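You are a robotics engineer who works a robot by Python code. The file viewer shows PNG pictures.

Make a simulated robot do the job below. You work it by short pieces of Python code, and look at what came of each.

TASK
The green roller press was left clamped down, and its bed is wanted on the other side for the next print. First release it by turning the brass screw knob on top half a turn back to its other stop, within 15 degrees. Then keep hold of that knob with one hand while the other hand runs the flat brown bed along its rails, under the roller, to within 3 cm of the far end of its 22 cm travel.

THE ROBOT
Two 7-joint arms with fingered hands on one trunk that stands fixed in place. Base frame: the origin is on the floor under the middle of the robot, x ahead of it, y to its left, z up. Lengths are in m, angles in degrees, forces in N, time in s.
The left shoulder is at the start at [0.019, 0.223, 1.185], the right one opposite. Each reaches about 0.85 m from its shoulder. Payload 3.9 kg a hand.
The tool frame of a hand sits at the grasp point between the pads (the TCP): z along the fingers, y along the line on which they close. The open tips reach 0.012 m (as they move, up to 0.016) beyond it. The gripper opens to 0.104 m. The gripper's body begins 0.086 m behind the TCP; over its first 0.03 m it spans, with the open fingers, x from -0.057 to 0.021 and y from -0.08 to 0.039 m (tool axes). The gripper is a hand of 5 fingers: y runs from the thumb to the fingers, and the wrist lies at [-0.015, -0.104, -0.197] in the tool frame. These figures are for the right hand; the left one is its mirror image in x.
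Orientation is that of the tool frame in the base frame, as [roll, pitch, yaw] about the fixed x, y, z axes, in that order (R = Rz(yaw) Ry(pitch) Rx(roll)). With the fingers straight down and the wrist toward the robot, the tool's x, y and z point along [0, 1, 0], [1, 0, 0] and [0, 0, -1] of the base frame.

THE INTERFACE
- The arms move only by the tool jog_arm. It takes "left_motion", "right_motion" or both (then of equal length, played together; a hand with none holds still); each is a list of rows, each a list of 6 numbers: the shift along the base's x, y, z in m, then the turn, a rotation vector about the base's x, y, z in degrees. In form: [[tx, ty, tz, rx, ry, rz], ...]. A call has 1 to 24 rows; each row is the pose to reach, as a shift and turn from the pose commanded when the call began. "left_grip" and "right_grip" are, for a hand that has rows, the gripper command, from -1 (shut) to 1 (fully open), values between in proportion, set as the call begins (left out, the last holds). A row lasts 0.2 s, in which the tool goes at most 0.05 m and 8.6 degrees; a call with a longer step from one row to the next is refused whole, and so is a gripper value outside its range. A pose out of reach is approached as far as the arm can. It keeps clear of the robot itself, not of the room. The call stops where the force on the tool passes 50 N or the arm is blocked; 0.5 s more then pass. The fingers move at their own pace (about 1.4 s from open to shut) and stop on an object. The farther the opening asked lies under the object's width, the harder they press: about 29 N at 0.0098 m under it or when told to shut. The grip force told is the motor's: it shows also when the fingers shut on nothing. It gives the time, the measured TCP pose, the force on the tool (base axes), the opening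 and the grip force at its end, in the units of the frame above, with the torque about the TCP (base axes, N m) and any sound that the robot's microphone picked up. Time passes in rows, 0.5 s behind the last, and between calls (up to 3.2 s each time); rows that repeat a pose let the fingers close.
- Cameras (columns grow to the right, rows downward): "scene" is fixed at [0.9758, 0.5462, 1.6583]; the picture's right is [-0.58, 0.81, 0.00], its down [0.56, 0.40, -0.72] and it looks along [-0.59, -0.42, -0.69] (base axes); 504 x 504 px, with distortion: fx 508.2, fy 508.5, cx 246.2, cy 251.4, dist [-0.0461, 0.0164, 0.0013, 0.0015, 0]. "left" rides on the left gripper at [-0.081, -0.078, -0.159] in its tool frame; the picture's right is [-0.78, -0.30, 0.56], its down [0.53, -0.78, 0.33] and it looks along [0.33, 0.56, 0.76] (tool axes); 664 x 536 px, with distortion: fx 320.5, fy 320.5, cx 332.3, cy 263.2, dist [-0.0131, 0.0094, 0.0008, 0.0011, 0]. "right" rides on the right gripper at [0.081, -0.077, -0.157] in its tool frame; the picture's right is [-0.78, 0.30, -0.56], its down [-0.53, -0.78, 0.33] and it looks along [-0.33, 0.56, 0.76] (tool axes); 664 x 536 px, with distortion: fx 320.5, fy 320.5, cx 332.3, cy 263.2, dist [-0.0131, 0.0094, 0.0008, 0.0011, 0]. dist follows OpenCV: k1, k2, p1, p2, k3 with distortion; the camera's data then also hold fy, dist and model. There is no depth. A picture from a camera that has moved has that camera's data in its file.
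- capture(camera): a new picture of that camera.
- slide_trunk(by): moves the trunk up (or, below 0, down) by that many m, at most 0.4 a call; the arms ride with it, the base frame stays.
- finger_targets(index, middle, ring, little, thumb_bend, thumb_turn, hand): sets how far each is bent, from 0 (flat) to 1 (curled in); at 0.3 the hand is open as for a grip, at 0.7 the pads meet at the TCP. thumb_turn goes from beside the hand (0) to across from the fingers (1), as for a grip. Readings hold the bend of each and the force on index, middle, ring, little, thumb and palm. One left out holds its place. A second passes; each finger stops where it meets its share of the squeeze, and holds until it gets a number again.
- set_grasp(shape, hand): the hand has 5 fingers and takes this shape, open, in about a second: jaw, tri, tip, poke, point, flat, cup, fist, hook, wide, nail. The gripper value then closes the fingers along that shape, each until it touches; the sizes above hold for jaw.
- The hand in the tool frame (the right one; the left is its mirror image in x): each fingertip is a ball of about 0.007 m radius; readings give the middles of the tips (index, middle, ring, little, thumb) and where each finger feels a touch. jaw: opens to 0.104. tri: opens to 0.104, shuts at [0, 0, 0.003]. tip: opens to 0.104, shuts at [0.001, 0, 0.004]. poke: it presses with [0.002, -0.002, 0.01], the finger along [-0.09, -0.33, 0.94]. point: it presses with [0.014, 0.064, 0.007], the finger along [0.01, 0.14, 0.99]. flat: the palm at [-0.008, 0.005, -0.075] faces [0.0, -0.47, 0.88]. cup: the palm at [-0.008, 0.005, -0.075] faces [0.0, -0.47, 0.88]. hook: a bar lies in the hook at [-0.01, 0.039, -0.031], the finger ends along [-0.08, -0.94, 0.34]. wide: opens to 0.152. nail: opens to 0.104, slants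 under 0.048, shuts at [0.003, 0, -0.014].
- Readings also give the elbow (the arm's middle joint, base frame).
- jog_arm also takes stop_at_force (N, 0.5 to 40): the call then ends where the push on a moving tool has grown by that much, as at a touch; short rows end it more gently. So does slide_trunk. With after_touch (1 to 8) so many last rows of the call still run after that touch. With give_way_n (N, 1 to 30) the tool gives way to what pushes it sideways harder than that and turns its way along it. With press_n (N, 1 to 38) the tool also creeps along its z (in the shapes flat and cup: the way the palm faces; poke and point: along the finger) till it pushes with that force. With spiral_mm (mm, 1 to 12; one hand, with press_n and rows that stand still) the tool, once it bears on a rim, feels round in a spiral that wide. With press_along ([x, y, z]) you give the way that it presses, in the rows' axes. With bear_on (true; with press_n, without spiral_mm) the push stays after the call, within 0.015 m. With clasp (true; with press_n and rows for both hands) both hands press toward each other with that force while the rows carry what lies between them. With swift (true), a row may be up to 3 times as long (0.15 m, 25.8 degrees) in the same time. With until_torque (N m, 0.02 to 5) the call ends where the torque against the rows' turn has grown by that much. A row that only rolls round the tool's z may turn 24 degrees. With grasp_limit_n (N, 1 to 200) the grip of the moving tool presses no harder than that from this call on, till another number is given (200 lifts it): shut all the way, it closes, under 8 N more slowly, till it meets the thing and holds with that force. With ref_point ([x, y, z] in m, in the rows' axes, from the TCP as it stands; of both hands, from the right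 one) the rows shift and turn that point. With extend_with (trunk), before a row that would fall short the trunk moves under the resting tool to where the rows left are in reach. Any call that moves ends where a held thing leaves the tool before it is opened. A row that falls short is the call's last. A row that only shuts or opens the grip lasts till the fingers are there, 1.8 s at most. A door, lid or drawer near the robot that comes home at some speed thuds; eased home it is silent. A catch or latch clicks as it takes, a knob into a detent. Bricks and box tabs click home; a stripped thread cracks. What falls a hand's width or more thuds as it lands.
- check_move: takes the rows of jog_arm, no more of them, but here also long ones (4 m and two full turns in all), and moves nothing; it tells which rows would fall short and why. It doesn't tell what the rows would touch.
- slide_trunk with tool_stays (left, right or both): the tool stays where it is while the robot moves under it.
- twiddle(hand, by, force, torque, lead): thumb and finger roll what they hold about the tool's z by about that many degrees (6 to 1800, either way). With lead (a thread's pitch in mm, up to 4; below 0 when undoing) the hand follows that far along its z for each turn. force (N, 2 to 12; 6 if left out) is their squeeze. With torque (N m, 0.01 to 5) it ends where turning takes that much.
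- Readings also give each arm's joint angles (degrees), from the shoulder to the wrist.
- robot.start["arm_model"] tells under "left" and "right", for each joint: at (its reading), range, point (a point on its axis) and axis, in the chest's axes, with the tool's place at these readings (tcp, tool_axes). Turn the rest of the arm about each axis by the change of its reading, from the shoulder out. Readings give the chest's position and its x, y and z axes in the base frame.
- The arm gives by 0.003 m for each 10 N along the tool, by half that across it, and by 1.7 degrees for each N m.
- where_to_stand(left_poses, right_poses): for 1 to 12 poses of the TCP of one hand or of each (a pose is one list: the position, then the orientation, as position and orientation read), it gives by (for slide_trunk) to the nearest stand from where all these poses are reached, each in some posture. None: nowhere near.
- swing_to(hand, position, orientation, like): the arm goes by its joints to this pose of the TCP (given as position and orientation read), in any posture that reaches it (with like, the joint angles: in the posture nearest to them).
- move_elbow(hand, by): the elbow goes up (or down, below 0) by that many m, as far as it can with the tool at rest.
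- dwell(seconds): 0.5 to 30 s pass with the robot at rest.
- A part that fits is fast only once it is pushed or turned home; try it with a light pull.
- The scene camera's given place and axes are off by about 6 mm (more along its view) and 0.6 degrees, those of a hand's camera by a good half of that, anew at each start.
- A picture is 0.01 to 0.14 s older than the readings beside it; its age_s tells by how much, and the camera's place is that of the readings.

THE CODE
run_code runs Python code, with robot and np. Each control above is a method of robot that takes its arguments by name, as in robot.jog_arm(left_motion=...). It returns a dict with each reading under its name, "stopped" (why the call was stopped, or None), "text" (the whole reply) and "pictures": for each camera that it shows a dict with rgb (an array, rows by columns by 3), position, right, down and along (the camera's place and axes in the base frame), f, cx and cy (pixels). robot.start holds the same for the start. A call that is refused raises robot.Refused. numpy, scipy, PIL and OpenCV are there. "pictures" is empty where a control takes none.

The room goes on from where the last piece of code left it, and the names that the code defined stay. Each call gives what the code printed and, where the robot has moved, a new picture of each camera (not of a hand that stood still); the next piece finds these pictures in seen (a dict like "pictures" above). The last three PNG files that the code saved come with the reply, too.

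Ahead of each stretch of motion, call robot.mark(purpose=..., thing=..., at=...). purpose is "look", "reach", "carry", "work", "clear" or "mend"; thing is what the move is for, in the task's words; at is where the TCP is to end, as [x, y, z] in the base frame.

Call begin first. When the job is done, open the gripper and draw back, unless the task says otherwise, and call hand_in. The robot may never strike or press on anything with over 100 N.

Request:
begin()

```text
The code runs in /workdir/runs/start0.
t: 0.0
left_position: [0.4104, 0.4202, 1.3086]
left_orientation: [-179.9, 0.1, 90.2]
left_wrist_force: [0.7, -0.6, -0.3]
left_moment: [0.0, 0.01, 0.03]
left_width: 0.1035
left_gripper_force: 0.1
left_shape: jaw
left_bend: [0.3, 0.3, 0.3, 0.3, 0.3, 0.97]
left_finger forces: [0.0, 0.1, 0.1, 0.0, 0.0, 0.1]
left_fingertips: [[-0.0057, 0.058, 0.0038], [0.0109, 0.0584, 0.0039], [0.028, 0.0602, 0.0006], [0.0435, 0.0569, -0.0189], [-0.0005, -0.0592, 0.0026]]
left_joint angles: [-5.3, 119.0, 40.3, 88.5, 110.6, -83.4, 17.0]
left_elbow: [0.0539, 0.5035, 1.352]
right_position: [0.369, -0.0001, 1.2934]
right_orientation: [-179.9, 0.0, 90.1]
right_wrist_force: [0.6, 0.0, 0.1]
right_moment: [0.0, 0.0, 0.01]
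right_width: 0.1037
right_gripper_force: 0.0
right_shape: jaw
right_bend: [0.3, 0.3, 0.3, 0.3, 0.3, 0.97]
right_finger forces: [0.0, 0.0, 0.0, 0.1, 0.0, 0.1]
right_fingertips: [[0.0061, 0.0574, 0.003], [-0.0106, 0.0591, 0.0046], [-0.0281, 0.0589, -0.0002], [-0.043, 0.0574, -0.0193], [0.0, -0.0589, 0.0021]]
right_joint angles: [135.7, 18.5, -80.9, 98.2, -81.7, 100.1, -99.1]
right_elbow: [0.2427, -0.3084, 1.4091]
trunk travel left (down, up): [-0.3, 0.091]
chest position: [-0.0201, 0.0019, 1.1857]
chest axes: [[0.9995, 0.0003, -0.0319], [-0.0004, 1.0, -0.0017], [0.0319, 0.0017, 0.9995]]
at 0 s; pictures: scene, right, left
```

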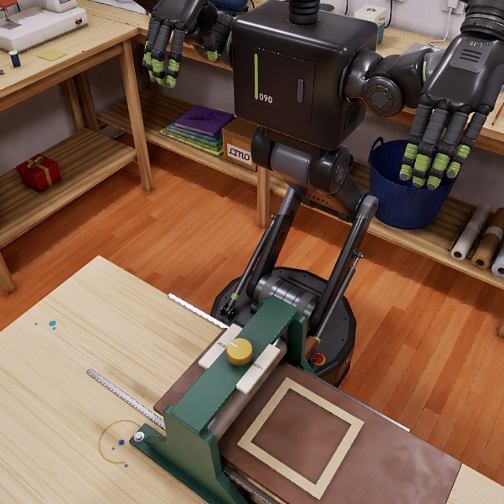

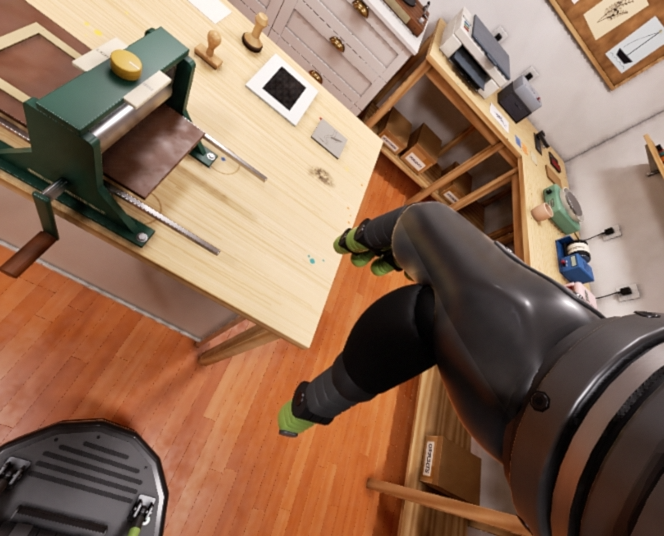

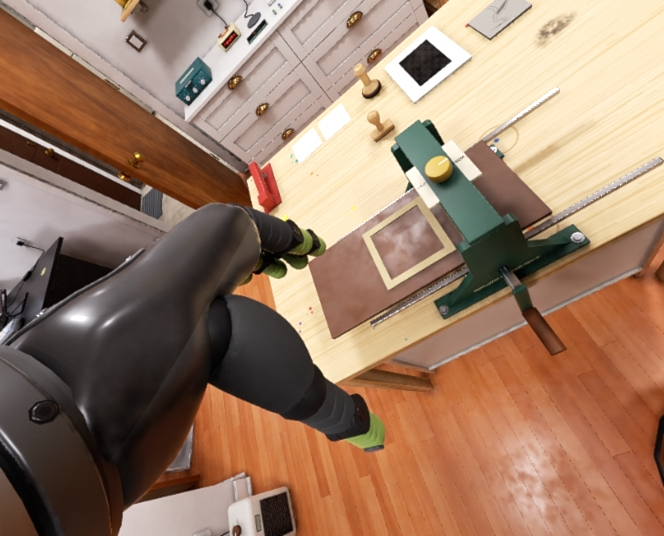

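```python
import cv2, json
from PIL import Image
S=robot.start
print(S.keys())
P=S['pictures']
for k,v in P.items():
    print(k,{a:(b if a!='rgb' else b.shape) for a,b in v.items()})
print(json.dumps(S['arm_model'],default=lambda o:o.tolist()))
def crop(p,x0,y0,x1,y1,s,name):
    im=Image.fromarray(p['rgb'].astype(np.uint8)).crop((x0,y0,x1,y1)).resize((int((x1-x0)*s),int((y1-y0)*s)),Image.BICUBIC)
    im.save(name)
crop(P['scene'],130,260,430,504,4,'a.png')
crop(P['right'],0,0,290,290,4,'b.png')
crop(P['left'],300,80,620,370,4,'c.png')
```

```text
dict_keys(['stopped', 'text', 't', 'left_position', 'left_orientation', 'left_wrist_force', 'left_moment', 'left_width', 'left_gripper_force', 'left_shape', 'left_bend', 'left_finger forces', 'left_fingertips', 'left_joint angles', 'left_elbow', 'right_position', 'right_orientation', 'right_wrist_force', 'right_moment', 'right_width', 'right_gripper_force', 'right_shape', 'right_bend', 'right_finger forces', 'right_fingertips', 'right_joint angles', 'right_elbow', 'trunk travel left (down, up)', 'chest position', 'chest axes', 'pictures', 'arm_model'])
scene {'position': array([0.9758, 0.5462, 1.6583]), 'right': array([-0.5819,  0.8133,  0.    ]), 'down': array([ 0.5629,  0.4028, -0.7217]), 'along': array([-0.5869, -0.42  , -0.6922]), 'f': 508.2, 'cx': 246.2, 'cy': 251.4, 'fy': 508.5, 'dist': array([-0.0461,  0.0164,  0.0013,  0.0015,  0.    ]), 'model': 'radial', 'age_s': 0.075, 'rgb': (504, 504, 3)}
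right {'position': array([0.2926, 0.0796, 1.4507]), 'right': array([ 0.2983, -0.7751,  0.557 ]), 'down': array([-0.7758, -0.5369, -0.3316]), 'along': array([ 0.5561, -0.3332, -0.7614]), 'f': 320.5, 'cx': 332.3, 'cy': 263.2, 'fy': 320.5, 'dist': array([-0.0131,  0.0094,  0.0008,  0.0011,  0.    ]), 'model': 'radial', 'age_s': 0.08, 'rgb': (536, 664, 3)}
left {'position': array([0.3325, 0.3397, 1.4666]), 'right': array([-0.2946, -0.7778, -0.5552]), 'down': array([-0.7784,  0.5324, -0.3328]), 'along': array([ 0.5545,  0.3341, -0.7622]), 'f': 320.5, 'cx': 332.3, 'cy': 263.2, 'fy': 320.5, 'dist': array([-0.0131,  0.0094,  0.0008,  0.0011,  0.    ]), 'model': 'radial', 'age_s': 0.077, 'rgb': (536, 664, 3)}
{"left": {"at": [-5.26, 118.97, 40.27, 88.5, 110.63, -83.38, 17.05], "range": [[-66.0, 170.0], [-23.0, 147.0], [-147.0, 147.0], [2.0, 144.0], [-164.0, 164.0], [-115.0, 115.0], [-172.0, 172.0]], "point": [[0.0397, 0.1515, 0.0009], [0.0397, 0.221, 0.001], [0.0441, 0.3069, 0.0485], [0.0704, 0.5011, 0.1694], [0.1495, 0.4905, 0.2277], [0.3166, 0.4307, 0.3316], [0.3511, 0.4308, 0.2888]], "axis": [[0.0001, -1.0, -0.0017], [0.9958, 0.0002, -0.0915], [-0.0443, -0.874, -0.4839], [0.5827, 0.3709, -0.7232], [-0.8124, 0.291, -0.5053], [-0.2268, -0.956, -0.1858], [-0.6273, -0.0025, 0.7788]], "slides": [false, false, false, false, false, false, false], "tcp": [0.4273, 0.4163, 0.1378], "tool_axes": [[-0.0015, 1.0, 0.002], [0.9995, 0.0015, 0.0323], [0.0323, 0.002, -0.9995]]}, "right": {"at": [135.74, 18.54, -80.89, 98.17, -81.68, 100.08, -99.1], "range": [[-66.0, 170.0], [-23.0, 147.0], [-147.0, 147.0], [2.0, 144.0], [-164.0, 164.0], [-115.0, 115.0], [-172.0, 172.0]], "point": [[0.0397, -0.1556, 0.0003], [0.0397, -0.2251, 0.0002], [0.1048, -0.2565, 0.0669], [0.2586, -0.3109, 0.2293], [0.273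, -0.2206, 0.2666], [0.2751, -0.0208, 0.3154], [0.3096, -0.0206, 0.2725]], "axis": [[0.0001, -1.0, -0.0017], [0.7163, 0.0012, -0.6978], [0.6616, -0.319, 0.6786], [-0.7424, -0.1513, 0.6527], [0.0104, 0.9714, 0.2371], [-0.7702, 0.159, -0.6176], [0.626, 0.0035, -0.7798]], "slides": [false, false, false, false, false, false, false], "tcp": [0.3856, -0.005, 0.1215], "tool_axes": [[-0.0015, 1.0, 0.0033], [0.9995, 0.0014, 0.0307], [0.0307, 0.0033, -0.9995]]}}
at 0 s; pictures: a.png, b.png, c.png
```

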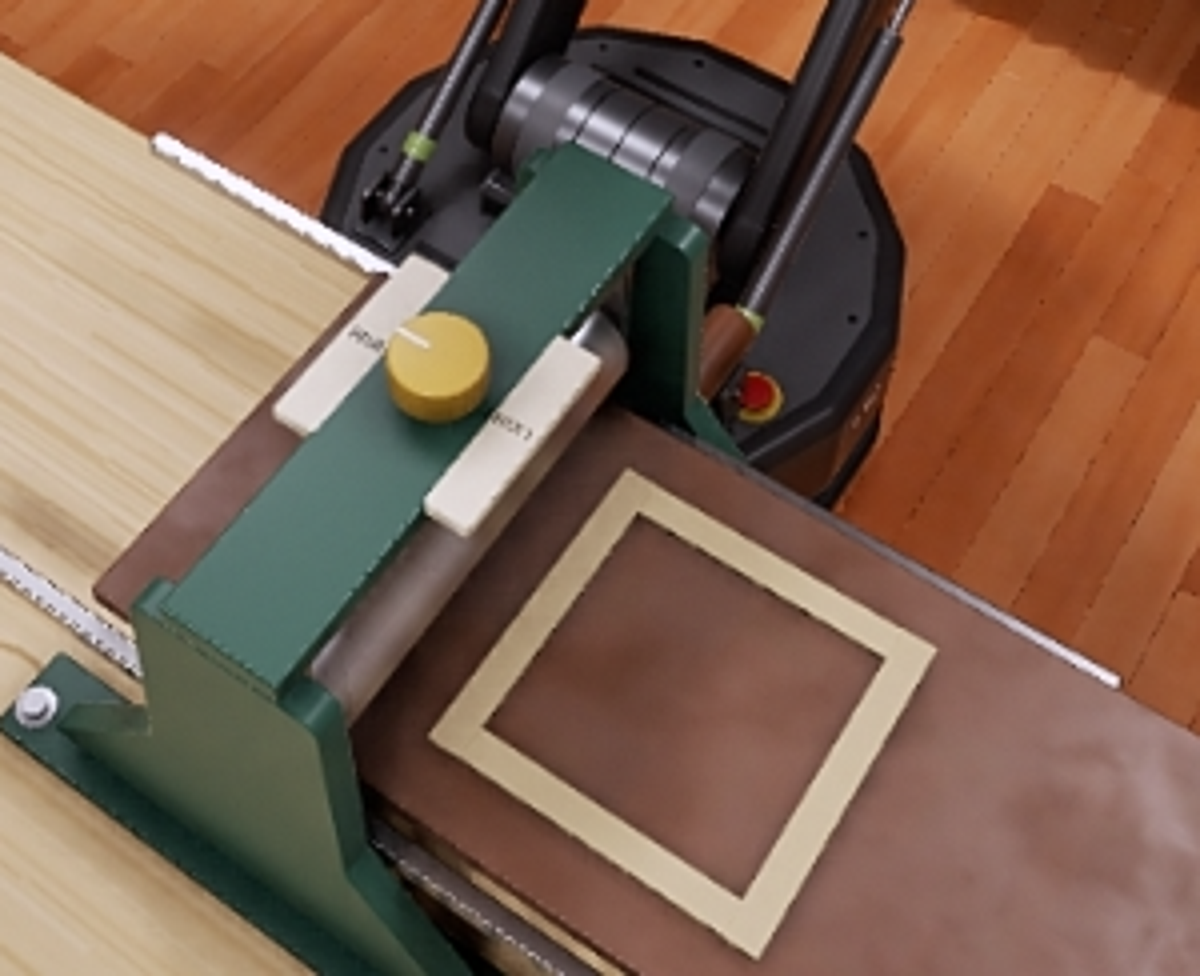

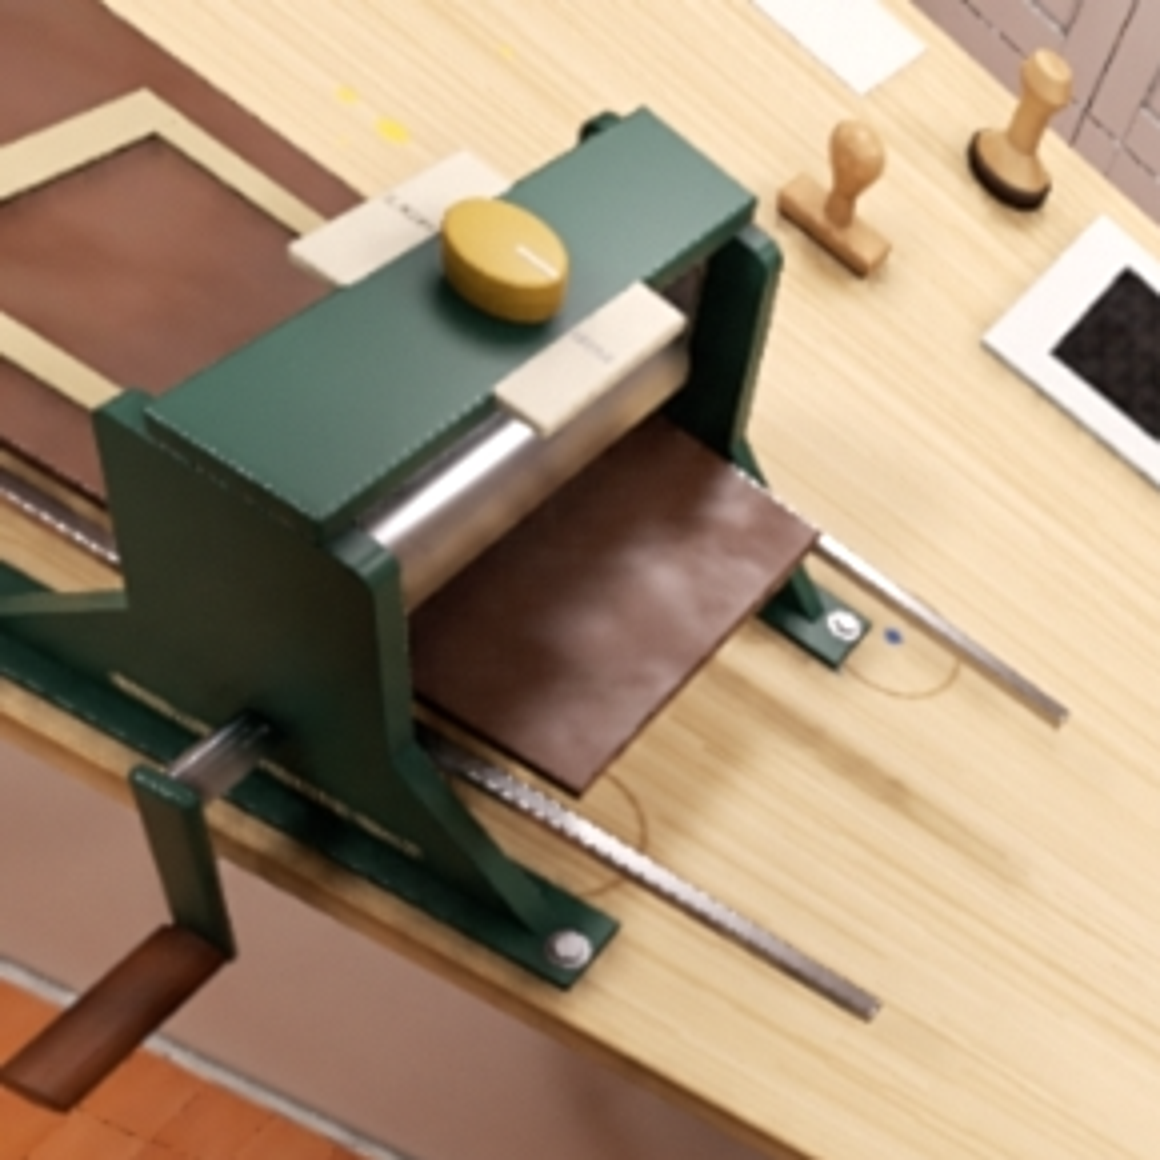

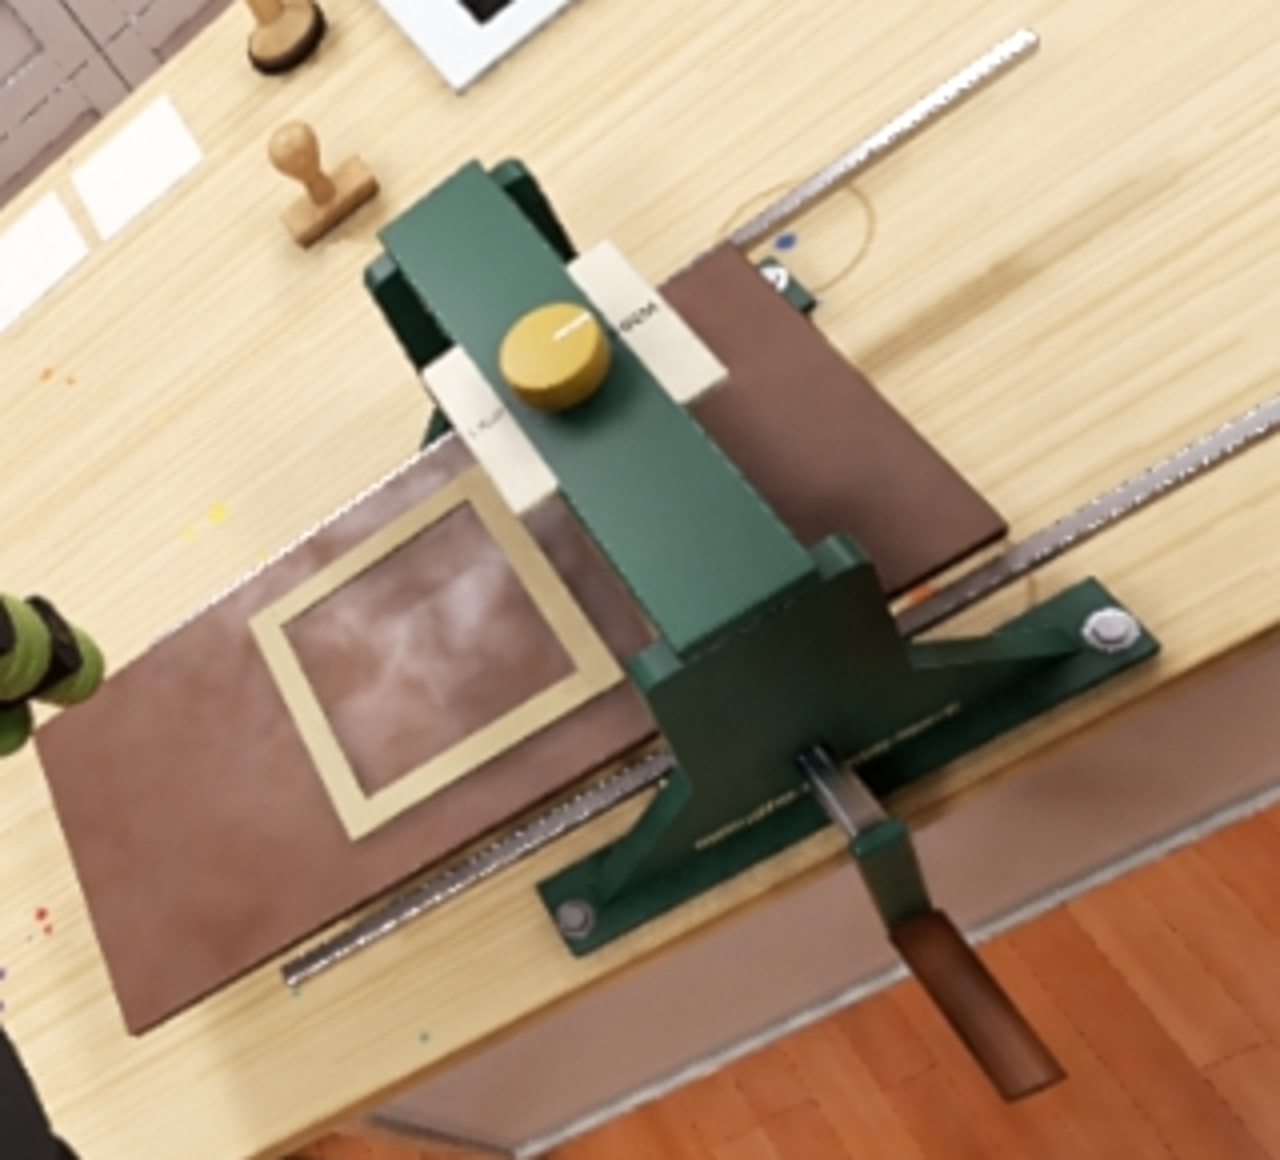

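```python
from scipy.spatial.transform import Rotation as Rot
np.set_printoptions(precision=4,suppress=True)
def Kd(p):
    return np.array([[p['f'],0,p['cx']],[0,p.get('fy',p['f']),p['cy']],[0,0,1.]]),np.array(p.get('dist',np.zeros(5)),float)
def ray(p,u,v):
    K,d=Kd(p)
    n=cv2.undistortPoints(np.array([[[u,v]]],float),K,d)[0,0]
    r=n[0]*np.array(p['right'])+n[1]*np.array(p['down'])+np.array(p['along'])
    return np.array(p['position']),r/np.linalg.norm(r)
def proj(p,X):
    K,d=Kd(p)
    X=np.atleast_2d(X)-np.array(p['position'])
    C=np.stack([X@np.array(p['right']),X@np.array(p['down']),X@np.array(p['along'])],1)
    return cv2.projectPoints(C,np.zeros(3),np.zeros(3),K,d)[0][:,0]
def tri(obs):
    A=np.zeros((3,3));b=np.zeros(3)
    for p,u,v in obs:
        o,r=ray(p,u,v);M=np.eye(3)-np.outer(r,r);A+=M;b+=M@o
    X=np.linalg.solve(A,b)
    return X,[np.round(proj(p,X)[0]-[u,v],1) for p,u,v in obs]
def onz(p,u,v,z):
    o,r=ray(p,u,v);return o+r*(z-o[2])/r[2]
sc=lambda x,y:(P['scene'],130+x/4-.5,260+y/4-.5)
rr=lambda x,y:(P['right'],x/4-.5,y/4-.5)
ll=lambda x,y:(P['left'],300+x/4-.5,80+y/4-.5)
pts={
'knobtop':[sc(438,355),rr(505,245),ll(553,348)],
'bridge near-left':[sc(672,197),rr(146,410),ll(678,652)],
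'bridge near-right':[sc(570,143),rr(320,522),ll(817,568)],
'bridge far-left':[sc(275,688),rr(643,106),ll(380,235)],
'bridge far-right':[sc(163,607),rr(756,200),ll(476,160)],
'bed right far':[sc(95,592),rr(820,535),ll(733,241)],
'bed right near':[rr(578,790),ll(1007,527)],
'frame far left':[sc(762,958),rr(147,88),ll(249,621)],
'frame near left':[sc(937,651),ll(356,840)],
'rail near left':[sc(1119,683),ll(286,973)],
'rail near right':[sc(156,143),rr(876,1010)],
'rail far right':[(P['scene'],89,371),rr(1066,714),ll(1035,36)],
'bolt far right':[sc(36,705),rr(843,625),ll(771,277)],
'bolt near right':[rr(568,947),ll(1110,629)],
'crank end':[rr(30,1098),ll(1035,1088)],
'crank elbow':[rr(200,945),ll(915,925)],
'crank hub':[rr(165,785),ll(877,838)],
'axle':[rr(258,722),ll(815,755)],
'bed left near':[(P['scene'],461,462),ll(134,1033)],
}
for k,o in pts.items(): print(k,*tri(o))
crop(P['scene'],205,320,285,400,12,'a.png')
crop(P['right'],65,30,185,120,10,'b.png')
crop(P['left'],395,130,495,220,11,'c.png')
```

```text
knobtop [0.6482 0.297  1.0758] [array([-1.5,  1.6]), array([-3.4, -5.3]), array([4.2, 0.2])]
bridge near-left [0.5298 0.3203 1.0592] [array([-1.4,  2.2]), array([-7.6, -5.6]), array([ 5.2, -1.2])]
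bridge near-right [0.5297 0.2734 1.0595] [array([-1.6,  1.9]), array([-6.1, -4.5]), array([ 5.2, -1.1])]
bridge far-left [0.7685 0.3217 1.0572] [array([-1.5,  1.4]), array([-2. , -5.3]), array([3.7, 0.9])]
bridge far-right [0.7681 0.2745 1.0571] [array([-1.6,  1.2]), array([-1.6, -4.9]), array([3.9, 1.1])]
bed right far [0.7408 0.2001 0.9496] [array([-1.5,  0.7]), array([-1. , -2.9]), array([3., 1.])]
bed right near [0.5677 0.1997 0.932 ] [array([ 0.2, -0.2]), array([0.1, 0.2])]
frame far left [0.7149 0.4741 0.9552] [array([-3.6,  1.8]), array([-6.8, -7.6]), array([3.6, 0.7])]
frame near left [0.5812 0.4761 0.9644] [array([0.2, 0.1]), array([ 0.1, -0.2])]
rail near left [0.548  0.5352 0.9535] [array([-0.1, -0. ]), array([-0.1,  0.1])]
rail near right [0.5488 0.0599 0.9403] [array([-0.6, -0.2]), array([-0.7, -0. ])]
rail far right [0.7497 0.0629 0.9381] [array([-0.9,  0.2]), array([-0.6, -1.2]), array([1.8, 0.2])]
bolt far right [0.7669 0.1796 0.8751] [array([-1. ,  0.7]), array([-0.3, -2.6]), array([2.8, 1.2])]
bolt near right [0.5407 0.1783 0.8537] [array([ 0., -0.]), array([-0., -0.])]
crank end [0.406  0.3018 0.7752] [array([-0.2,  0.1]), array([-0.1, -0.2])]
crank elbow [0.4891 0.3016 0.774 ] [array([-0.5,  0.4]), array([-0.3, -0.5])]
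crank hub [0.4938 0.3014 0.9086] [array([-0.4,  0.3]), array([-0.2, -0.4])]
axle [0.5366 0.301  0.9015] [array([ 0.2, -0.2]), array([0.1, 0.2])]
bed left near [0.5561 0.6134 0.9624] [array([-0.1,  0. ]), array([-0.,  0.])]
at 0 s; pictures: a.png, b.png, c.png
```

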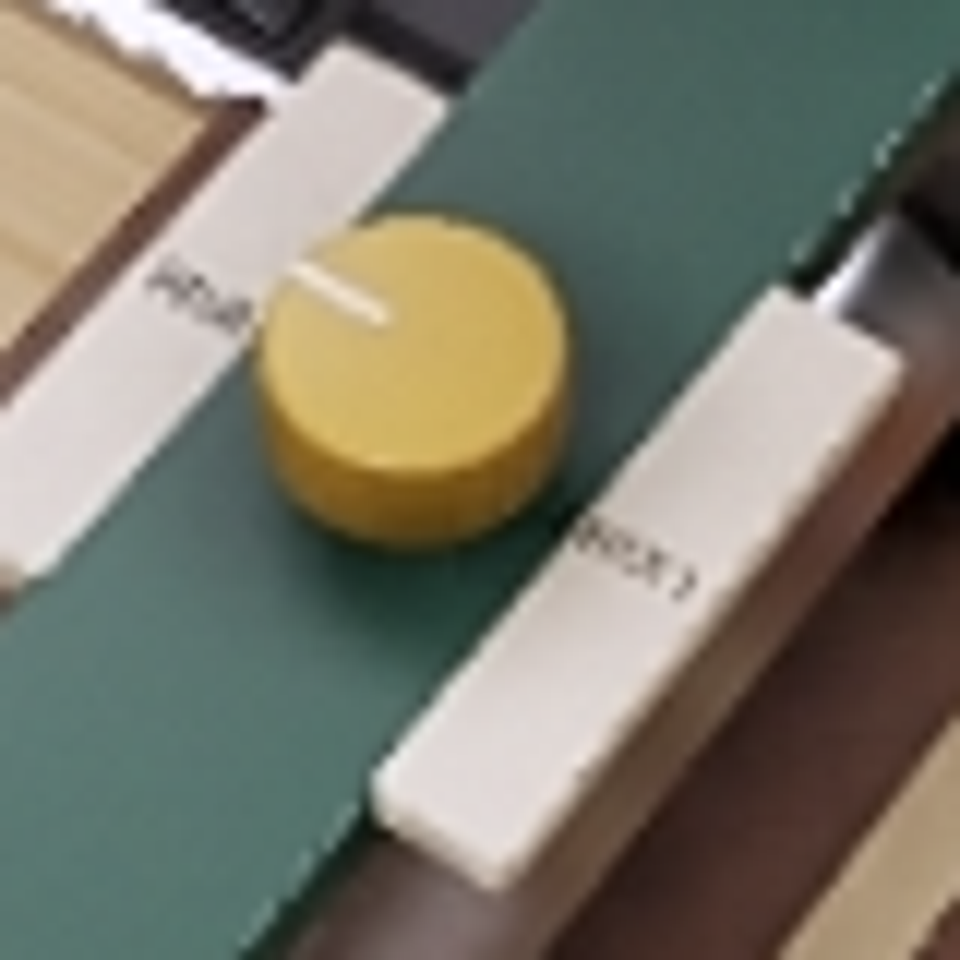

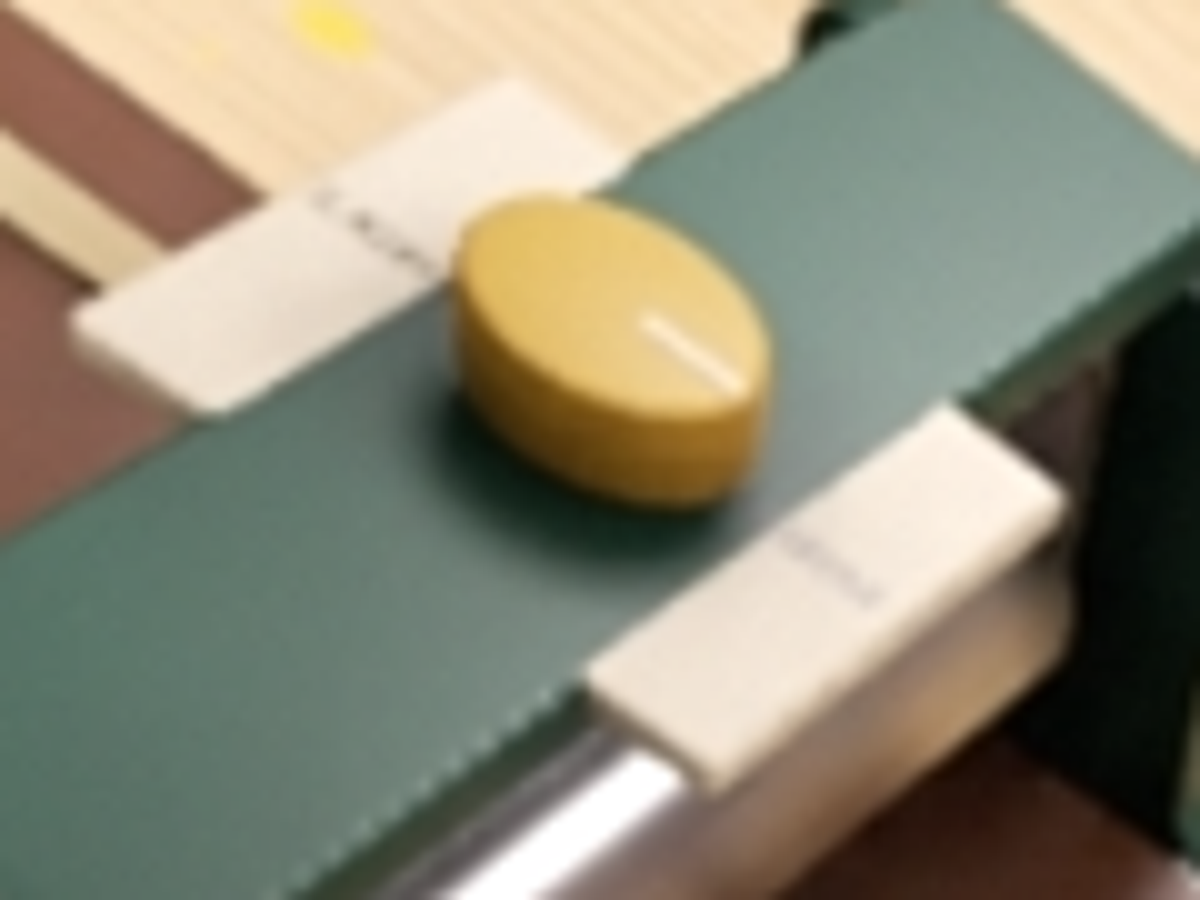

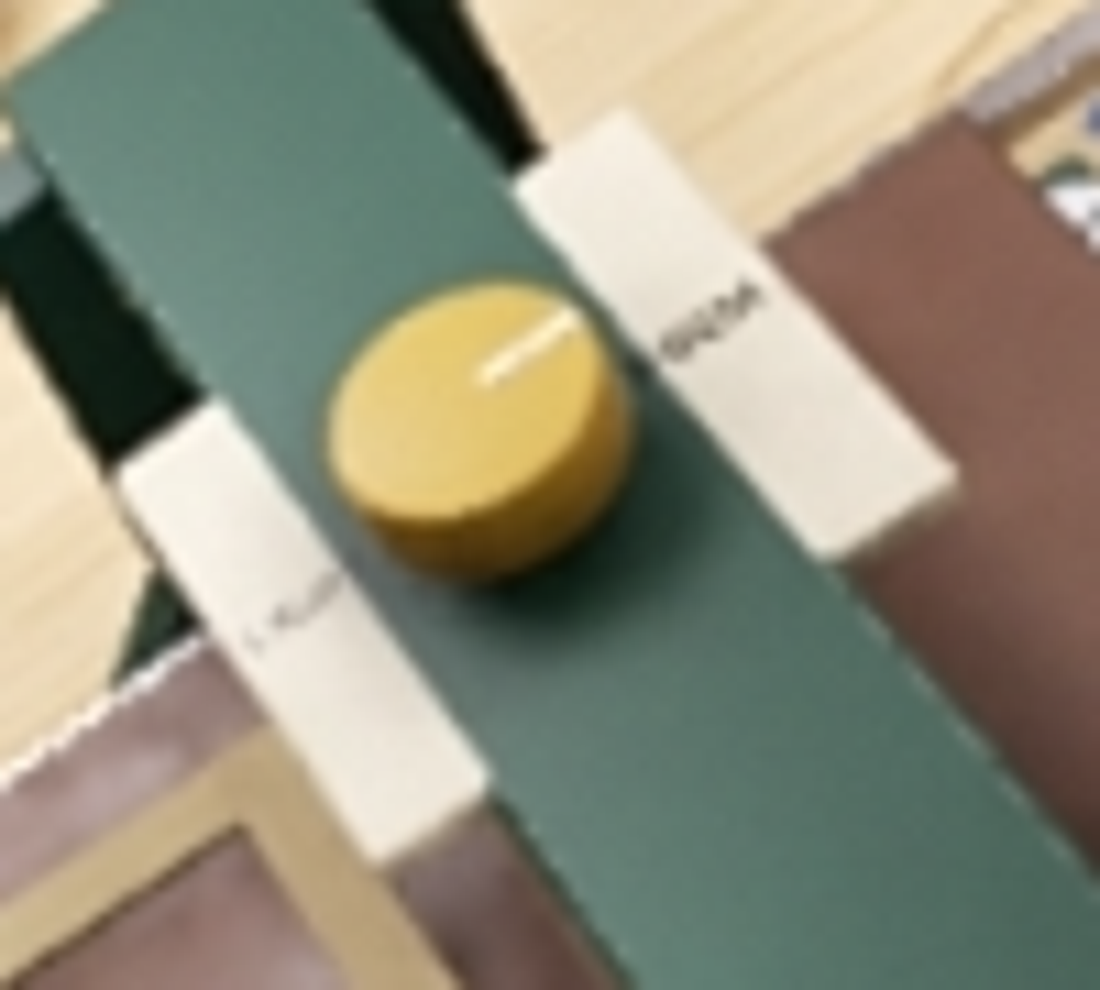

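```python
def Rof(o): return Rot.from_euler('xyz',o,degrees=True).as_matrix()
def tips(rd,h):
    return np.array(rd[h+'_position'])+np.array(rd[h+'_fingertips'])@Rof(rd[h+'_orientation']).T
from PIL import ImageDraw
def over(p,X,box,s,name,r=0.007):
    x0,y0,x1,y1=box
    im=Image.fromarray(p['rgb'].astype(np.uint8)).crop(box).resize((int((x1-x0)*s),int((y1-y0)*s)),Image.BICUBIC)
    d=ImageDraw.Draw(im)
    X=np.atleast_2d(X)
    for x,(u,v) in zip(X,proj(p,X)):
        dep=(x-p['position'])@p['along']
        if dep<=0: continue
        rr_=max(2,r*p['f']/dep*s)
        a,b=(u+.5-x0)*s,(v+.5-y0)*s
        d.ellipse([a-rr_,b-rr_,a+rr_,b+rr_],outline=(255,0,0))
    if name: im.save(name)
    return im
T=np.vstack([tips(S,'left'),tips(S,'right')])
i1=over(P['scene'],T,(130,20,230,100),8,None); i2=over(P['scene'],T,(385,120,485,200),8,None)
im=Image.new('RGB',(1600,640));im.paste(i1,(0,0));im.paste(i2,(800,0));im.save('a.png')
over(P['right'],T,(250,200,430,450),4,'b.png')
over(P['left'],T,(230,210,410,460),4,'c.png')
for h in ['left','right']:
    m=S['arm_model'][h];pt=np.array(m['point'])
    print(h,np.linalg.norm(pt[3]-pt[1]),np.linalg.norm(pt[5]-pt[3]))
```

```text
left 0.3282637049690386 0.30311621533662625
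right 0.32827680393229125 0.3030568758500622
at 0 s; pictures: a.png, b.png, c.png
```

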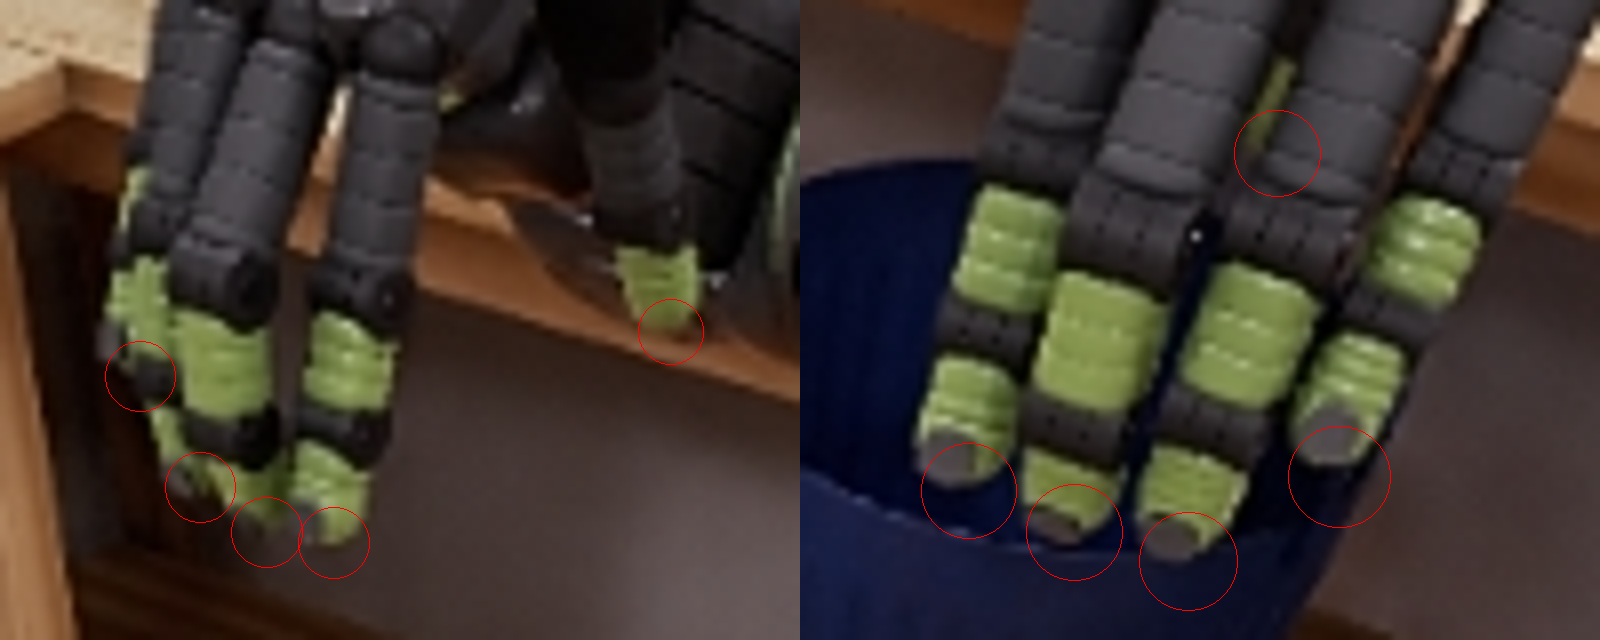

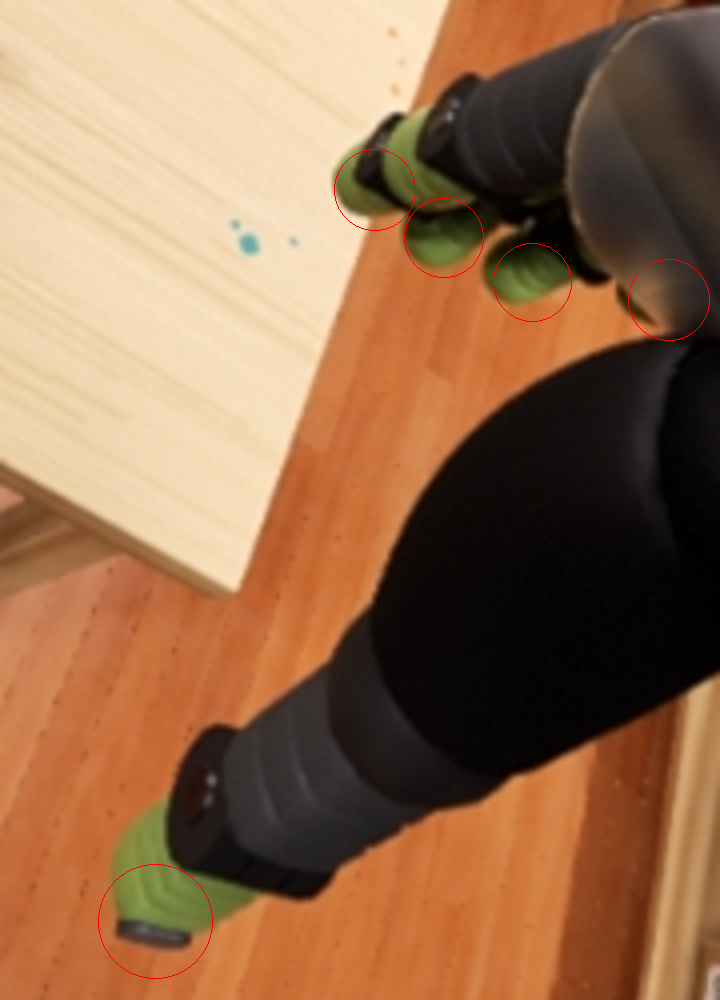

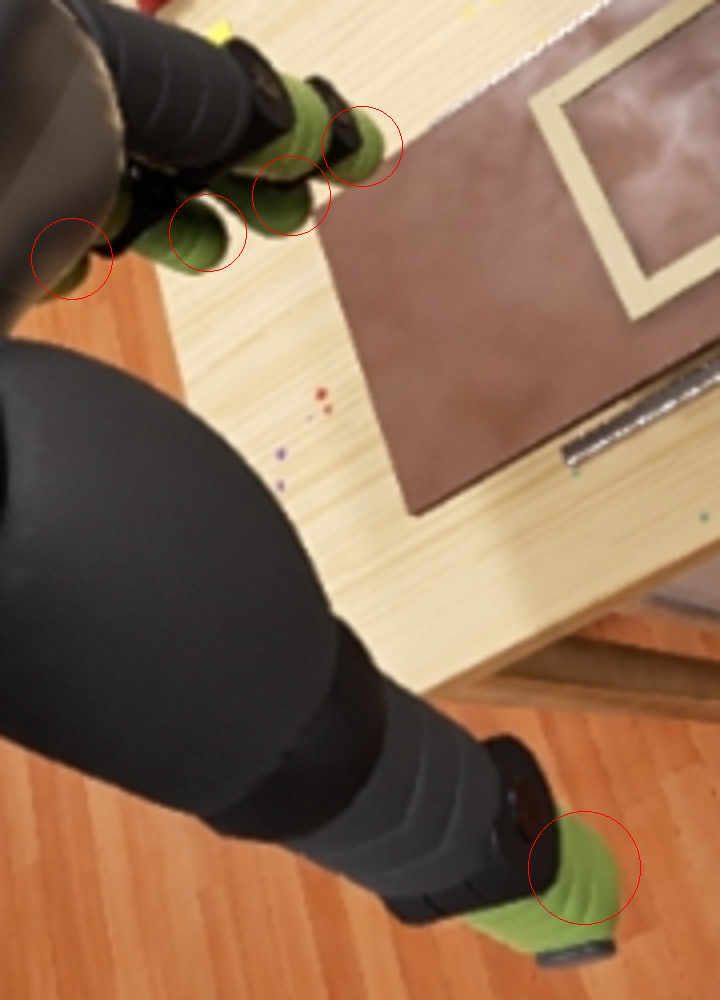

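```python
from scipy.optimize import least_squares
def corr(p,d):
    # d: shift (cam axes), rotvec (cam axes, rad)
    A=np.stack([p['right'],p['down'],p['along']],1)
    A2=A@Rot.from_rotvec(d[3:]).as_matrix()
    q=dict(p);q['position']=np.array(p['position'])+A@d[:3];q['right'],q['down'],q['along']=A2.T
    return q
camname=lambda p:[k for k in P if P[k] is p][0]
obs={k:[(camname(p),P[camname(p)],u,v) for p,u,v in o] for k,o in pts.items()}
obs['knobtop']=[('scene',P['scene'],205+415/12-.5,320+343/12-.5),('right',P['right'],65+615/10-.5,30+305/10-.5),('left',P['left'],395+467/11-.5,130+400/11-.5)]
obs['table corner']=[('scene',P['scene'],100,256),('right',P['right'],309,347.5)]
obs['blue dot']=[('scene',P['scene'],121.3,442),('right',P['right'],893/4-.5,636/4-.5),('left',P['left'],300+785/4-.5,80+241/4-.5)]
obs['teal dot']=[('scene',P['scene'],52.3,323.5),('right',P['right'],250+249/4-.5,200+244/4-.5)]
obs['bed left far']=[('left',P['left'],230+314/4-.5,210+215/4-.5)]
obs['frame far right']=[('scene',)+sc(430,738)]
obs['frame near right']=[('scene',)+sc(629,467)]
TL,TR=tips(S,'left'),tips(S,'right')
fix=[]
for X,(a,b) in zip(TL[:4],[(965,440),(1070,495),(1190,515),(1340,425)]): fix.append(('scene',P['scene'],385+(a-800)/8-.5,120+b/8-.5,X))
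for X,(a,b) in zip(TR[[0,1,2,4]],[(335,510),(262,505),(200,465),(660,295)]): fix.append(('scene',P['scene'],130+a/8-.5,20+b/8-.5,X))
for X,(a,b) in zip(TR[[0,1,2,4]],[(368,180),(440,230),(520,268),(155,895)]): fix.append(('right',P['right'],250+a/4-.5,200+b/4-.5,X))
for X,(a,b) in zip(TL[[0,1,2,4]],[(350,150),(275,200),(195,238),(577,915)]): fix.append(('left',P['left'],230+a/4-.5,210+b/4-.5,X))
levels=[['bridge near-left','bridge near-right','bridge far-left','bridge far-right'],['bed right far','bed right near','bed left near','bed left far'],['frame far left','frame near left','frame far right','frame near right'],['rail near left','rail near right','rail far right'],['bolt far right','bolt near right'],['table corner','blue dot','teal dot']]
cams=['scene','right','left']
def bundle(obs,fix,levels,tipsig=3.):
    names=list(obs)
    X0=[]
    for k in names:
        o=obs[k]
        X0.append(tri([x[1:] for x in o])[0] if len(o)>1 else onz(*o[0][1:],0.955))
    x0=np.concatenate([np.zeros(18),np.ravel(X0)])
    def res(x):
        D={c:x[6*i:6*i+6] for i,c in enumerate(cams)};X=dict(zip(names,x[18:].reshape(-1,3)))
        r=[]
        for c in cams:
            s=1 if c=='scene' else .6
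            r+=list(D[c][:3]/(0.005*s))+list(D[c][3:]/np.radians(.5*s))
        for k in names:
            for c,p,u,v in obs[k]: r+=list((proj(corr(p,D[c]),X[k])[0]-[u,v])/.6)
        for c,p,u,v,Y in fix: r+=list((proj(corr(p,D[c]),Y)[0]-[u,v])/(tipsig if c=='scene' else 2*tipsig))
        for L in levels:
            z=np.array([X[k][2] for k in L]);r+=list((z-z.mean())/.0005)
        return np.array(r)
    s=least_squares(res,x0,loss='soft_l1',x_scale=0.01)
    cov=np.linalg.inv(s.jac.T@s.jac);sd=np.sqrt(np.diag(cov))
    D={c:s.x[6*i:6*i+6] for i,c in enumerate(cams)};X=dict(zip(names,s.x[18:].reshape(-1,3)))
    print('cost',s.cost)
    for c in cams: print(c,D[c][:3],np.degrees(D[c][3:]))
    for k,e in zip(names,sd[18:].reshape(-1,3)): print(k,X[k],e,np.round([np.linalg.norm(proj(corr(p,D[c]),X[k])[0]-[u,v]) for c,p,u,v in obs[k]],1))
    return D,X
D,X=bundle(obs,fix,levels)
```

```text
cost 19.68676654199924
scene [-0.0002  0.0061  0.0001] [ 0.0275 -0.0437  0.5419]
right [ 0.0007  0.0008 -0.0105] [0.3659 0.033  0.3353]
left [ 0.0019 -0.0029  0.0023] [-0.2886  0.1946 -0.2687]
knobtop [0.6522 0.3002 1.0776] [0.0019 0.0015 0.0023] [0.1 0.2 0.3]
bridge near-left [0.5327 0.3231 1.0589] [0.0017 0.0014 0.0024] [0.3 0.1 0.4]
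bridge near-right [0.5328 0.276  1.0589] [0.0016 0.0014 0.0024] [0.4 0.3 0.2]
bridge far-left [0.7721 0.3245 1.0589] [0.0023 0.0019 0.0024] [0.5 0.4 0.2]
bridge far-right [0.7717 0.2771 1.0589] [0.0023 0.0019 0.0024] [0.1 0.2 0.1]
bed right far [0.7442 0.2021 0.9507] [0.0024 0.0021 0.003 ] [0.2 0.3 0.5]
bed right near [0.5604 0.2022 0.9507] [0.0019 0.0017 0.003 ] [0.2 0.1]
frame far left [0.7185 0.4764 0.9554] [0.0025 0.002  0.0032] [0.5 0.7 0.2]
frame near left [0.5846 0.4755 0.9552] [0.0022 0.0019 0.0032] [0.3 0.3]
rail near left [0.5506 0.5356 0.9402] [0.0024 0.0021 0.0032] [0.6 0.7]
rail near right [0.5527 0.0632 0.9399] [0.0021 0.0022 0.0032] [0.3 0.3]
rail far right [0.7527 0.0646 0.94  ] [0.0026 0.0026 0.0032] [0.6 0.6 0.9]
bolt far right [0.7705 0.1811 0.8766] [0.0026 0.0024 0.0037] [0.2 1.  0.4]
bolt near right [0.5336 0.1813 0.8765] [0.002  0.0018 0.0037] [0.1 0.1]
crank end [0.4016 0.2997 0.8081] [0.0022 0.0019 0.0056] [0.4 0.6]
crank elbow [0.4815 0.2993 0.8071] [0.0023 0.0019 0.0058] [0.4 0.6]
crank hub [0.4864 0.2998 0.9344] [0.002  0.0016 0.0039] [0.2 0.2]
axle [0.5275 0.2997 0.9276] [0.0021 0.0016 0.0039] [0.1 0.1]
bed left near [0.5592 0.6145 0.9507] [0.0025 0.0023 0.003 ] [0.2 0.2]
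table corner [ 0.5099 -0.1924  0.8666] [0.0027 0.0039 0.0039] [0.7 0.6]
blue dot [0.7921 0.1615 0.8666] [0.0027 0.0025 0.0038] [0.5 0.3 0.5]
teal dot [ 0.6975 -0.1252  0.8666] [0.0028 0.0036 0.0039] [0.4 0.4]
bed left far [0.7413 0.6168 0.9507] [0.0035 0.003  0.0031] [0.]
frame far right [0.7192 0.3421 0.9553] [0.0024 0.002  0.0032] [0.]
frame near right [0.5834 0.341  0.9553] [0.0023 0.0019 0.0032] [0.]
at 0 s; pictures: none, as the robot has not moved
```

```python
K=X['knobtop'].copy()
ps=corr(P['scene'],D['scene'])
a=onz(ps,205+258/12-.5,320+345/12-.5,K[2]);b=onz(ps,205+570/12-.5,320+345/12-.5,K[2]);print('dia',np.linalg.norm(a-b))
a=onz(ps,205+385/12-.5,320+320/12-.5,K[2]);b=onz(ps,205+293/12-.5,320+268/12-.5,K[2]);print('pointer',a,b,np.degrees(np.arctan2(*(b-K)[1::-1])))
def ori(R): return list(Rot.from_matrix(R).as_euler('xyz',degrees=True))
def Rdown(az,tilt=0,roll=0):
    # az: heading of tool y (thumb->fingers); tilt>0: fingers lean forward (toward tool y)
    R0=np.array([[0,1,0],[1,0,0],[0,0,-1.]]).T
    return Rot.from_euler('z',az,degrees=True).as_matrix()@Rot.from_euler('y',-tilt,degrees=True).as_matrix()@Rot.from_euler('x',roll,degrees=True).as_matrix()@R0
G=np.array([K[0],K[1],1.072])
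for h in ['left','right']:
    for az in range(-150,151,30):
        r=robot.where_to_stand(**{h+'_poses':[list(G)+ori(Rdown(az))]})
        print(h,az,r['text'][:150].replace('\n',' | '))
```

```text
dia 0.03559959652698933
pointer [0.6517 0.2956 1.0776] [0.6519 0.2826 1.0776] -90.97666542129399
left -150 by: None
left -120 by: None
left -90 by: None
left -60 by: None
left -30 by: 0.0
left 0 by: 0.0
left 30 by: 0.0
left 60 by: 0.0
left 90 by: None
left 120 by: None
left 150 by: None
right -150 by: None
right -120 by: None
right -90 by: None
right -60 by: None
right -30 by: None
right 0 by: None
right 30 by: None
right 60 by: None
right 90 by: None
right 120 by: None
right 150 by: None
at 0 s; pictures: scene
```

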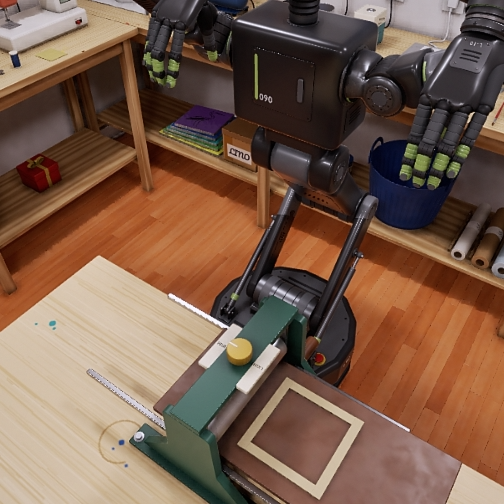

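```python
def pose(rd,h): return np.array(rd[h+'_position']),Rof(rd[h+'_orientation'])
def row(p0,R0,p,R): return list(np.array(p)-p0)+list(np.degrees(Rot.from_matrix(R@R0.T).as_rotvec()))
pL,RL=pose(S,'left');pR,RR=pose(S,'right')
G=np.array([K[0],K[1],1.0765])
for a0,a1 in [(-35,60),(-42,65),(-50,70)]:
    rows=[row(pL,RL,G+[0,0,.045],Rdown(a0)),row(pL,RL,G,Rdown(a0))]+[row(pL,RL,G,Rdown(a)) for a in np.linspace(a0,a1,9)[1:]]
    print(a0,a1,robot.check_move(left_motion=rows)['text'][:900]);print()
tipf=np.array([-0.008,0.106,-0.019])
for az,tilt in [(50,0),(50,8),(60,0),(60,8)]:
    R=Rdown(az,tilt);c=np.array([0.62,0.232,0.958])-R@tipf
    rows=[row(pR,RR,c+[-.02,-.03,.06],R),row(pR,RR,c,R)]+[row(pR,RR,c+[0,-d,0],R) for d in (0.05,.1,.15,.2,.23)]
    print(az,tilt,c,robot.check_move(right_motion=rows)['text'][:900]);print()
```

```text
-35 60 left hand would fall short: row 9, 10 (row 9: joint 1, 2 at its end (1 is at the shoulder); short by 0.003 m and 12.0 degrees; another posture of the arm reaches the last pose; with extend_with the robot looks for a place from which the rows are in reach)
left fingertips at the last pose, as now bent (base frame): [[0.687, 0.347, 1.074], [0.673, 0.356, 1.073], [0.659, 0.365, 1.077], [0.644, 0.37, 1.096], [0.623, 0.248, 1.074]]

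-42 65 left hand would fall short: row 8, 9, 10 (row 8: joint 1, 2 at its end (1 is at the shoulder); short by 0.002 m and 3.0 degrees; another posture of the arm reaches the last pose; with extend_with the robot looks for a place from which the rows are in reach)
left fingertips at the last pose, as now bent (base frame): [[0.683, 0.349, 1.074], [0.668, 0.358, 1.073], [0.653, 0.366, 1.077], [0.638, 0.369, 1.096], [0.628, 0.246, 1.074]]

-50 70 left hand would fall short: row 1, 2, 8, 9, 10 (row 1: joint 1, 2 at its end (1 is at the shoulder); short by 0.009 m and 1.0 degrees; another posture of the arm reaches the last pose; with extend_with the robot looks for a place from which the rows are in reach)
left fingertips at the last pose, as now bent (base frame): [[0.678, 0.352, 1.074], [0.663, 0.359, 1.073], [0.647, 0.365, 1.077], [0.632, 0.368, 1.096], [0.632, 0.244, 1.074]]

50 0 [0.5457 0.1559 0.939 ] right hand would fall short: row 7 (row 7: joint 7 at its end (1 is at the shoulder); short by 0.007 m and 0.0 degrees; another posture of the arm reaches the last pose; with extend_with the robot looks for a place from which the rows are in reach)
right fingertips at the last pose, as now bent (base frame): [[0.578, -0.028, 0.937], [0.592, -0.038, 0.936], [0.605, -0.049, 0.94], [0.615, -0.06, 0.959], [0.507, -0.121, 0.938]]

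50 8 [0.5481 0.1588 0.9244] every row is in reach
right fingertips at the last pose, as now bent (base frame): [[0.58, -0.025, 0.931], [0.594, -0.035, 0.93], [0.607, -0.046, 0.934], [0.615, -0.059, 0.952], [0.51, -0.117, 0.915]]

60 0 [0.5601 0.1442 0.939 ] right hand would fall short: row 1, 2, 3, 4, 5, 6, 7 (row 1: joint 7 at its end (1 is at the shoulder); short by 0.009 m and 1.0 degrees; another posture of the arm reaches the last pose; with extend_with the robot looks for a place from which the rows are in reach)
right fingertips at the last pose, as now bent (base frame): [[0.584, -0.034, 0.937], [0.599, -0.042, 0.936], [0.614, -0.05, 0.94], [0.626, -0.06, 0.959], [0.53, -0.139, 0.938]]

60 8 [0.5619 0.1474 0.9244] right hand would fall short: row 2, 3, 4, 5, 6, 7 (row 2: joint 7 at its end (1 is at the shoulder); short by 0.059 m and 0.0 degrees; another posture of the arm reaches the last pose; with extend_with the robot looks for a place from which the rows are in reach)
right fingertips at the last pose, as now bent (base frame): [[0.585, -0.031, 0.931], [0.601, -0.039, 0.93], [0.615, -0.048, 0.934], [0.626, -0.059, 0.952], [0.532, -0.135, 0.915]]
at 0 s; pictures: scene
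```

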